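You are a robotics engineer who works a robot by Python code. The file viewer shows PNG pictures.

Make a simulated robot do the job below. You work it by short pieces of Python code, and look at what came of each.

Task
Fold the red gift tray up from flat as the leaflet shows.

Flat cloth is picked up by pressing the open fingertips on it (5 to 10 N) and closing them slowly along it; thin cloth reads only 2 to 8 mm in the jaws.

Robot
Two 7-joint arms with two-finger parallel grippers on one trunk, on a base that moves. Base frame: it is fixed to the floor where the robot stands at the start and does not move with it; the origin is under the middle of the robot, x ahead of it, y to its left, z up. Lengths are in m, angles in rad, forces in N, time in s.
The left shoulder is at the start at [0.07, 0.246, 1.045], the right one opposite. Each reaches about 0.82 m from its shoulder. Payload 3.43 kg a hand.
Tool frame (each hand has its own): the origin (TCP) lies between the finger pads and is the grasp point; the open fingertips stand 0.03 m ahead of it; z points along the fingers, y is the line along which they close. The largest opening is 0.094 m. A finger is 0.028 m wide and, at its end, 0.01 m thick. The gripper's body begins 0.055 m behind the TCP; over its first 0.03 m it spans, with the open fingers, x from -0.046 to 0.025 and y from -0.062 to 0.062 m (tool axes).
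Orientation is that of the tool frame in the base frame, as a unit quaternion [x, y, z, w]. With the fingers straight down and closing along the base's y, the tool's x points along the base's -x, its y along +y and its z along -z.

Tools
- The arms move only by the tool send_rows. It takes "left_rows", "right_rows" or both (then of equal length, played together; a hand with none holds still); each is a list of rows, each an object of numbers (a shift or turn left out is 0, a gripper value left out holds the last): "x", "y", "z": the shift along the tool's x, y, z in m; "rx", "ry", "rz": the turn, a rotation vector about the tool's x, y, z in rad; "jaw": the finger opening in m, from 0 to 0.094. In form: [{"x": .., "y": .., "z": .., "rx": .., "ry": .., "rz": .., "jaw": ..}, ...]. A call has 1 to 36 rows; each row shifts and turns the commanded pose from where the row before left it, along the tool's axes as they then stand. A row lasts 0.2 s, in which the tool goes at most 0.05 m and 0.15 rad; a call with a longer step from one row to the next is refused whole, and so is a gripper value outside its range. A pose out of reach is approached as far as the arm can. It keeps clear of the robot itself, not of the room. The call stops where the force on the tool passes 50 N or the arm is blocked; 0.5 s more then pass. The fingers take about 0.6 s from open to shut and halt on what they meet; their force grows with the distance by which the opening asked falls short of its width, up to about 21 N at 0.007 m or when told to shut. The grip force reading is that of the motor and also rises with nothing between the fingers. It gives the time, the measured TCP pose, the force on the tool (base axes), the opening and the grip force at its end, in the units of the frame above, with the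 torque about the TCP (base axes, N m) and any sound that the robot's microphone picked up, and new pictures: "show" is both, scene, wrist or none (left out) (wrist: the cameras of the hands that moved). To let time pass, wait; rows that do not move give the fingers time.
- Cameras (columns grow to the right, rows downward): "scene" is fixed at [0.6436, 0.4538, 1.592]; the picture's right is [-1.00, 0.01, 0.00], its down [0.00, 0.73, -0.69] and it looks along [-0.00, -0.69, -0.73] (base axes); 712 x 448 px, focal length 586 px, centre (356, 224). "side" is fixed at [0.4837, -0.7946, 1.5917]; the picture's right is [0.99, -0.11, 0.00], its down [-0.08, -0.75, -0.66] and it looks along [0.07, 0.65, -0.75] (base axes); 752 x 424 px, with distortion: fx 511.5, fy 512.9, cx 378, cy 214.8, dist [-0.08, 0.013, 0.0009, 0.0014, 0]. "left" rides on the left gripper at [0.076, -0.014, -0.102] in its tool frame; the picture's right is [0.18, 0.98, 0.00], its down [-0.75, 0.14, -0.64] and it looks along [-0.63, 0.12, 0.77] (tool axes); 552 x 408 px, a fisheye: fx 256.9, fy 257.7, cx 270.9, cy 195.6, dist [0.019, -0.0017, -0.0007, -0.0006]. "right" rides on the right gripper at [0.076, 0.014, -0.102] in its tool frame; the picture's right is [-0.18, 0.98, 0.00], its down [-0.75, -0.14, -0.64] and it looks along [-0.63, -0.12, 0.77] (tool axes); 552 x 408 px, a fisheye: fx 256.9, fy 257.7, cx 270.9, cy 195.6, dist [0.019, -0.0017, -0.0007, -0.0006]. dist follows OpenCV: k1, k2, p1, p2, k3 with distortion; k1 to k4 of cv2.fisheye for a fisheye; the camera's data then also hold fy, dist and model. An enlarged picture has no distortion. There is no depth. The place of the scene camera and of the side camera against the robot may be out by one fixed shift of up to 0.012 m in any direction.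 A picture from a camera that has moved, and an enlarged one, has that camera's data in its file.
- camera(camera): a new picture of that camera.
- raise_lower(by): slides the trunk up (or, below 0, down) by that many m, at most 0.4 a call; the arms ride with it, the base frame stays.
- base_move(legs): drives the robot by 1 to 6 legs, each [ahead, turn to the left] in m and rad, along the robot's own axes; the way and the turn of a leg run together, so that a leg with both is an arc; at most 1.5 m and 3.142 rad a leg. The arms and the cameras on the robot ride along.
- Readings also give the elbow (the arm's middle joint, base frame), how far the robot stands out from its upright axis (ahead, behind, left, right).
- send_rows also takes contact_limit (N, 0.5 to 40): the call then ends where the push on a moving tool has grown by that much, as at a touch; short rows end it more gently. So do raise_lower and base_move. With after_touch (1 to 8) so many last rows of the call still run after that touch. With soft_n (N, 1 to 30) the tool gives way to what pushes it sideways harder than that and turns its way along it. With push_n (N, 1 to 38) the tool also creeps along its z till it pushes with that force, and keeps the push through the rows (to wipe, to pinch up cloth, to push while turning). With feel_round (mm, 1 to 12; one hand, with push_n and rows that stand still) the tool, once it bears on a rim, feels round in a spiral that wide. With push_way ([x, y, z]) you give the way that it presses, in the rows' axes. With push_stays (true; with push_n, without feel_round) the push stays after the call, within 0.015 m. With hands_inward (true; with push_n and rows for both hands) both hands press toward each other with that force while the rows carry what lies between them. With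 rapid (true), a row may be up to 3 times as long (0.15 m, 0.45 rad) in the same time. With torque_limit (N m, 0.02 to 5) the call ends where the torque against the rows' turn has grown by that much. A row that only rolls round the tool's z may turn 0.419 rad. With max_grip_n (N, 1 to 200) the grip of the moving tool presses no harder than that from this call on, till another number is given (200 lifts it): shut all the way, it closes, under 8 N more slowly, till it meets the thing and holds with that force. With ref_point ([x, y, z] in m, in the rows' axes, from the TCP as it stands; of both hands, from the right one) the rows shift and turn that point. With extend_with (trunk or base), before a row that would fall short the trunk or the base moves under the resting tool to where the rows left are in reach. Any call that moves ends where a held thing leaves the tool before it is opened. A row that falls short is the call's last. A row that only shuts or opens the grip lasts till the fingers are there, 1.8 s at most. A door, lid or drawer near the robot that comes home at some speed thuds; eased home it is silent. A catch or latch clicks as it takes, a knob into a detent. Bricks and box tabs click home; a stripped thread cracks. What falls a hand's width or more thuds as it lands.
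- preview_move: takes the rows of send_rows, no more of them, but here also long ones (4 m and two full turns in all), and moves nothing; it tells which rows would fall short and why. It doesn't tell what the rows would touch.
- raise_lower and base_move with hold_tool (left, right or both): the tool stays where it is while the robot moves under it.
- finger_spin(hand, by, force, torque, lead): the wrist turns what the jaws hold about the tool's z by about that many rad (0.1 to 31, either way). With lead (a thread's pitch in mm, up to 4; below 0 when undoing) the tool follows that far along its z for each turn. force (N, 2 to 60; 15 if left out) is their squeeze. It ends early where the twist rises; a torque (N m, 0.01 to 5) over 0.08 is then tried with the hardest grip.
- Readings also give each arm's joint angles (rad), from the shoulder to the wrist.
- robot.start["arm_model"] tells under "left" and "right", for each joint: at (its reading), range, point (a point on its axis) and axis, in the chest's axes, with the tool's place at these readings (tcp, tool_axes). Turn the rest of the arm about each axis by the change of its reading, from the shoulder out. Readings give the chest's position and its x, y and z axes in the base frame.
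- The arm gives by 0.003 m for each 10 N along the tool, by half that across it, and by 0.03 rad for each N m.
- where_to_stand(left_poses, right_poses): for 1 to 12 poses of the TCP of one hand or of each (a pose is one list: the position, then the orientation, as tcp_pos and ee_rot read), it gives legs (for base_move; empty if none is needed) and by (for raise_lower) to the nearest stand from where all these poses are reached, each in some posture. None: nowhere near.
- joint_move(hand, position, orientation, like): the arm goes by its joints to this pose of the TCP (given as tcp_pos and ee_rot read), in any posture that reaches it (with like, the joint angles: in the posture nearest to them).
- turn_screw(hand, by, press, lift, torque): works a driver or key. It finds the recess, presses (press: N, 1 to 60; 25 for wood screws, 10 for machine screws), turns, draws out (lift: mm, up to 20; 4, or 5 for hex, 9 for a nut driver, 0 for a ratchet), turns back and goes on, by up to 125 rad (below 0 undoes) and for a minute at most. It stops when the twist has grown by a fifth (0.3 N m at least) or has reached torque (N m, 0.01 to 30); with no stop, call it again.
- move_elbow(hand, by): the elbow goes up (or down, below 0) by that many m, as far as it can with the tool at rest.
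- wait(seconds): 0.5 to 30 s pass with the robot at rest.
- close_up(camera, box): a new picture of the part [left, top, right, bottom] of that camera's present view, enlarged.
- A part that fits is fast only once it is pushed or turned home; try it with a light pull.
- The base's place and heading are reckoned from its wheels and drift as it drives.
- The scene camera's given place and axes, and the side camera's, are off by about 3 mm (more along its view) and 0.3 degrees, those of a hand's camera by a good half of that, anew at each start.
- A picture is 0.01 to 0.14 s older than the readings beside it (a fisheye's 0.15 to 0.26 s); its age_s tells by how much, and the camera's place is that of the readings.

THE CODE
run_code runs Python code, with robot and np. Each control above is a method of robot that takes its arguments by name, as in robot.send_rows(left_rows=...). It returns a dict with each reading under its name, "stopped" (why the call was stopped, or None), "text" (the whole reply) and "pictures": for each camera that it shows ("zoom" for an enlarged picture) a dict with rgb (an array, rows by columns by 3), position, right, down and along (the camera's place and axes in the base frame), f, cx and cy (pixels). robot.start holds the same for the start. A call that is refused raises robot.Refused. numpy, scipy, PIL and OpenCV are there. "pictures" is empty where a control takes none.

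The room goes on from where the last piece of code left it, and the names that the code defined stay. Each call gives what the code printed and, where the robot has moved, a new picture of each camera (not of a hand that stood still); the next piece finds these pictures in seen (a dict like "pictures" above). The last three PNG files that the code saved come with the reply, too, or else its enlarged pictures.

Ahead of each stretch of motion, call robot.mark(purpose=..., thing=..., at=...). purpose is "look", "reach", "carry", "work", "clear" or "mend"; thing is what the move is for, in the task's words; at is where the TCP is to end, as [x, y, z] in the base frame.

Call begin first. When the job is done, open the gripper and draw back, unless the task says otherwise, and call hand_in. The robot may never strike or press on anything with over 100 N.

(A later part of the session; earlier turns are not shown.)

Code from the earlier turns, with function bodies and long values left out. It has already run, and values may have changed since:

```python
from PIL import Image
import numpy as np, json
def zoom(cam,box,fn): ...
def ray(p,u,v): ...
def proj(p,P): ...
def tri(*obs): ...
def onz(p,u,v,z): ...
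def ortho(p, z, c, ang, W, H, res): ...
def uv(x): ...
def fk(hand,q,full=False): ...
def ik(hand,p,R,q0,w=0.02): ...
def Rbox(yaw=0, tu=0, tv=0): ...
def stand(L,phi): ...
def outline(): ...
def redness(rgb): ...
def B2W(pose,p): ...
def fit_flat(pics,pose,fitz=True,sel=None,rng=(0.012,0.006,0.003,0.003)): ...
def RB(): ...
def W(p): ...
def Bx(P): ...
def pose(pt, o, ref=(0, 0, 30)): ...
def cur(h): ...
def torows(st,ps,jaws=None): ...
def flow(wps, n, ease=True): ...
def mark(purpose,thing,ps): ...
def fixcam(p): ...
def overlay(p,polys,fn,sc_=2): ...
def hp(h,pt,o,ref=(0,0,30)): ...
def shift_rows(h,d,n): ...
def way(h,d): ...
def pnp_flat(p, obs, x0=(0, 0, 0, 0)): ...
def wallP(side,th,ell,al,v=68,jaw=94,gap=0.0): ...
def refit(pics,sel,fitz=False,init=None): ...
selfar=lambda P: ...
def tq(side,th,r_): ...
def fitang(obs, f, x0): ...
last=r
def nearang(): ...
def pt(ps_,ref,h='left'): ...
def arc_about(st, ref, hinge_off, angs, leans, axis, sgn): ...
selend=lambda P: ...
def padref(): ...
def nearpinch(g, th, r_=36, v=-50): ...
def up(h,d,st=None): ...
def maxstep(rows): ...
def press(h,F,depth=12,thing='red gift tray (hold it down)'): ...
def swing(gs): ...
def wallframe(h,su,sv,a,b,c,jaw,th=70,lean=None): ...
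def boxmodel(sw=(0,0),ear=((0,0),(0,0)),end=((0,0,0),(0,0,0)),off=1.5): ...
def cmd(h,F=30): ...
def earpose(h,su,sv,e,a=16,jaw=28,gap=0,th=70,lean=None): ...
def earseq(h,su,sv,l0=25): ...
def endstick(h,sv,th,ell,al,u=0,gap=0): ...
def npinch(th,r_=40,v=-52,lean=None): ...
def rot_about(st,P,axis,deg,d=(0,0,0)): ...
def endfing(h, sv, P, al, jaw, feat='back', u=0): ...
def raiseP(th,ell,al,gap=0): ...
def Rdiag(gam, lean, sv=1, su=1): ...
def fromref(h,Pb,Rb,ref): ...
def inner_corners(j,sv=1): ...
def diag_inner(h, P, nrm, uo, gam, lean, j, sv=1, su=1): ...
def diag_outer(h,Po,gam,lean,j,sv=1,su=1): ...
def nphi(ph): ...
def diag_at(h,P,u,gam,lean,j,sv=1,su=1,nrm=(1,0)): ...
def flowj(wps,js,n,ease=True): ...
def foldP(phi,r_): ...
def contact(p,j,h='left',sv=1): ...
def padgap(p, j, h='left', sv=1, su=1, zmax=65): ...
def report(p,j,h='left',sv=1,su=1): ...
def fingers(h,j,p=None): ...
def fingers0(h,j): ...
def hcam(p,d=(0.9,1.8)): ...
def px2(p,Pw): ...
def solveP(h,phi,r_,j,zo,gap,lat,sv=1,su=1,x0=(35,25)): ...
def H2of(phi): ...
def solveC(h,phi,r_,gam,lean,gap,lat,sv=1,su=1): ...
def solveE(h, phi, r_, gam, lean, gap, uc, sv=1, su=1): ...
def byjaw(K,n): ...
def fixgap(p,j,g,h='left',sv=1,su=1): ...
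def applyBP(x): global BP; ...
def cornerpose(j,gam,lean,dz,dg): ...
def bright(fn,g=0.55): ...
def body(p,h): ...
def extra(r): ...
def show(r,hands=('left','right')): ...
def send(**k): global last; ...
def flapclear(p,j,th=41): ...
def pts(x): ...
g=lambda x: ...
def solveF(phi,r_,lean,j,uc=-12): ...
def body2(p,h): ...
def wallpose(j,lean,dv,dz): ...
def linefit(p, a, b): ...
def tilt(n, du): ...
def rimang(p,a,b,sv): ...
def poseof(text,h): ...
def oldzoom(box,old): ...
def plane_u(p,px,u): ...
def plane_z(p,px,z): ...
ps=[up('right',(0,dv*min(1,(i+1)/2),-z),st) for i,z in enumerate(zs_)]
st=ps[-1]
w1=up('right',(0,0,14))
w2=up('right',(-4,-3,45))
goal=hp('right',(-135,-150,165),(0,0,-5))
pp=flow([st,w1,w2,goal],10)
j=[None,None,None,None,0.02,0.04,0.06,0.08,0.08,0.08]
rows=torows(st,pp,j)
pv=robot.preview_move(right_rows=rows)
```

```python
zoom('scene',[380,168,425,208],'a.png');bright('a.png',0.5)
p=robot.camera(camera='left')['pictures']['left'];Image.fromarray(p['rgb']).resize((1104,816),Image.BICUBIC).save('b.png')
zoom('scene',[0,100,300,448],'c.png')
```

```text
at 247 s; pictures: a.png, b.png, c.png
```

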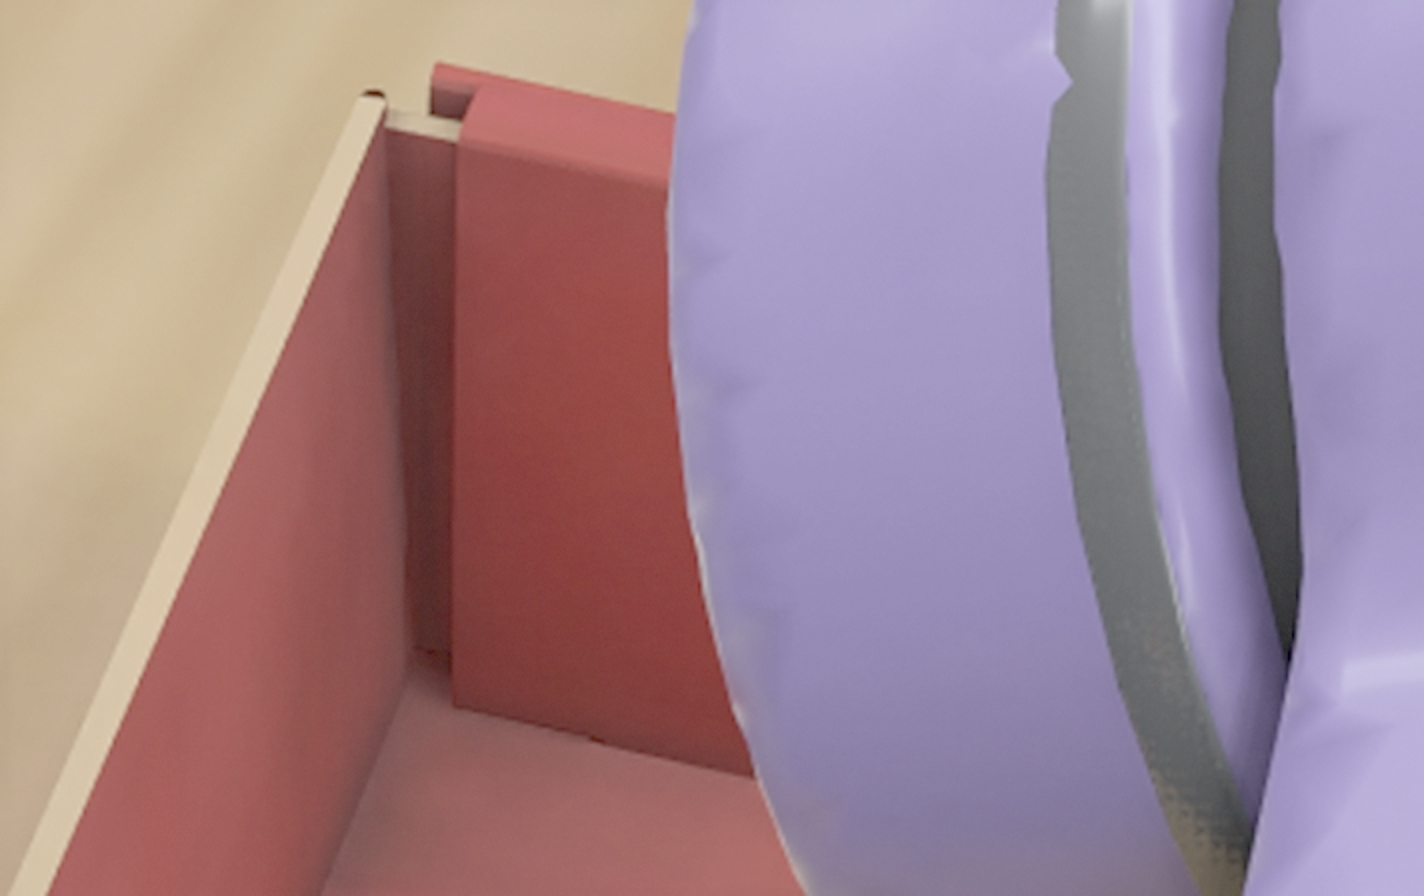

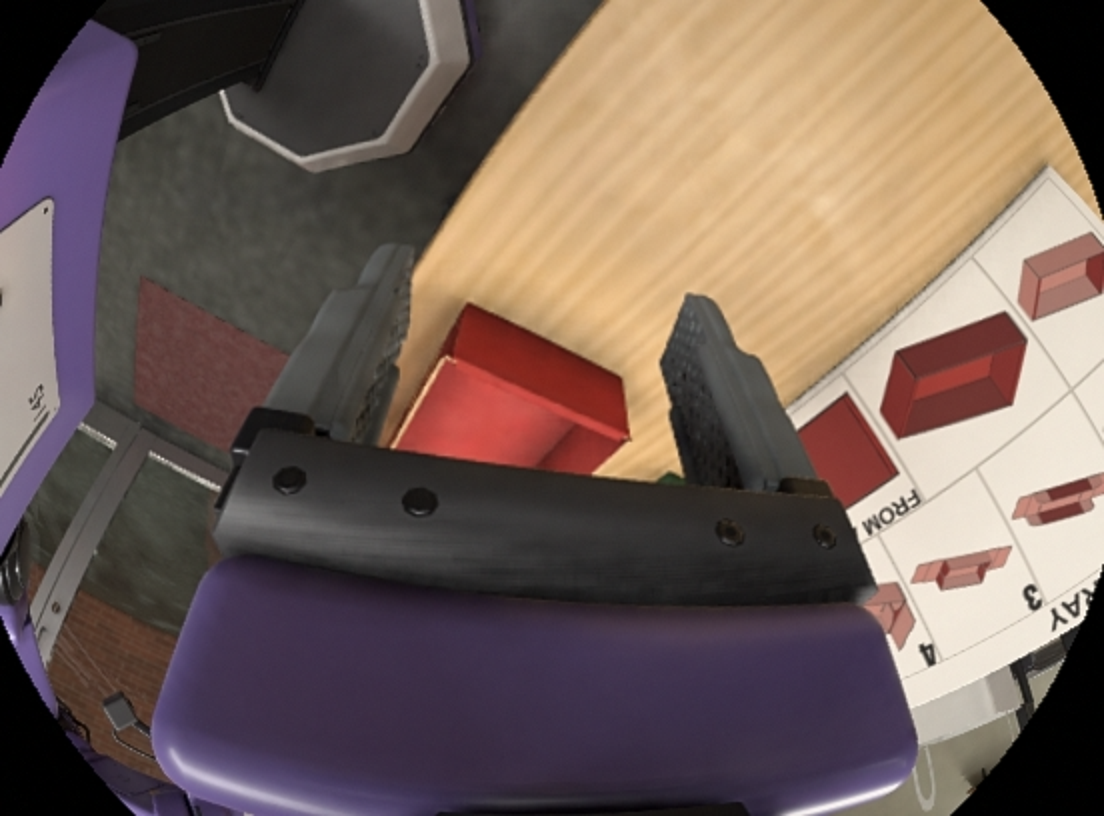

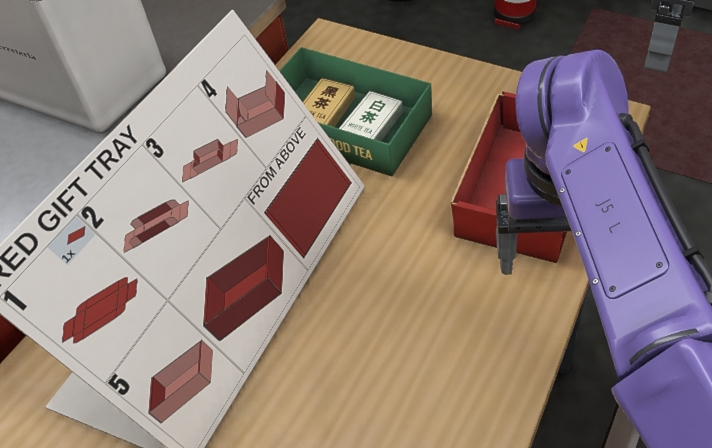

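Request:
hand_in()

```text
Handed in.
```

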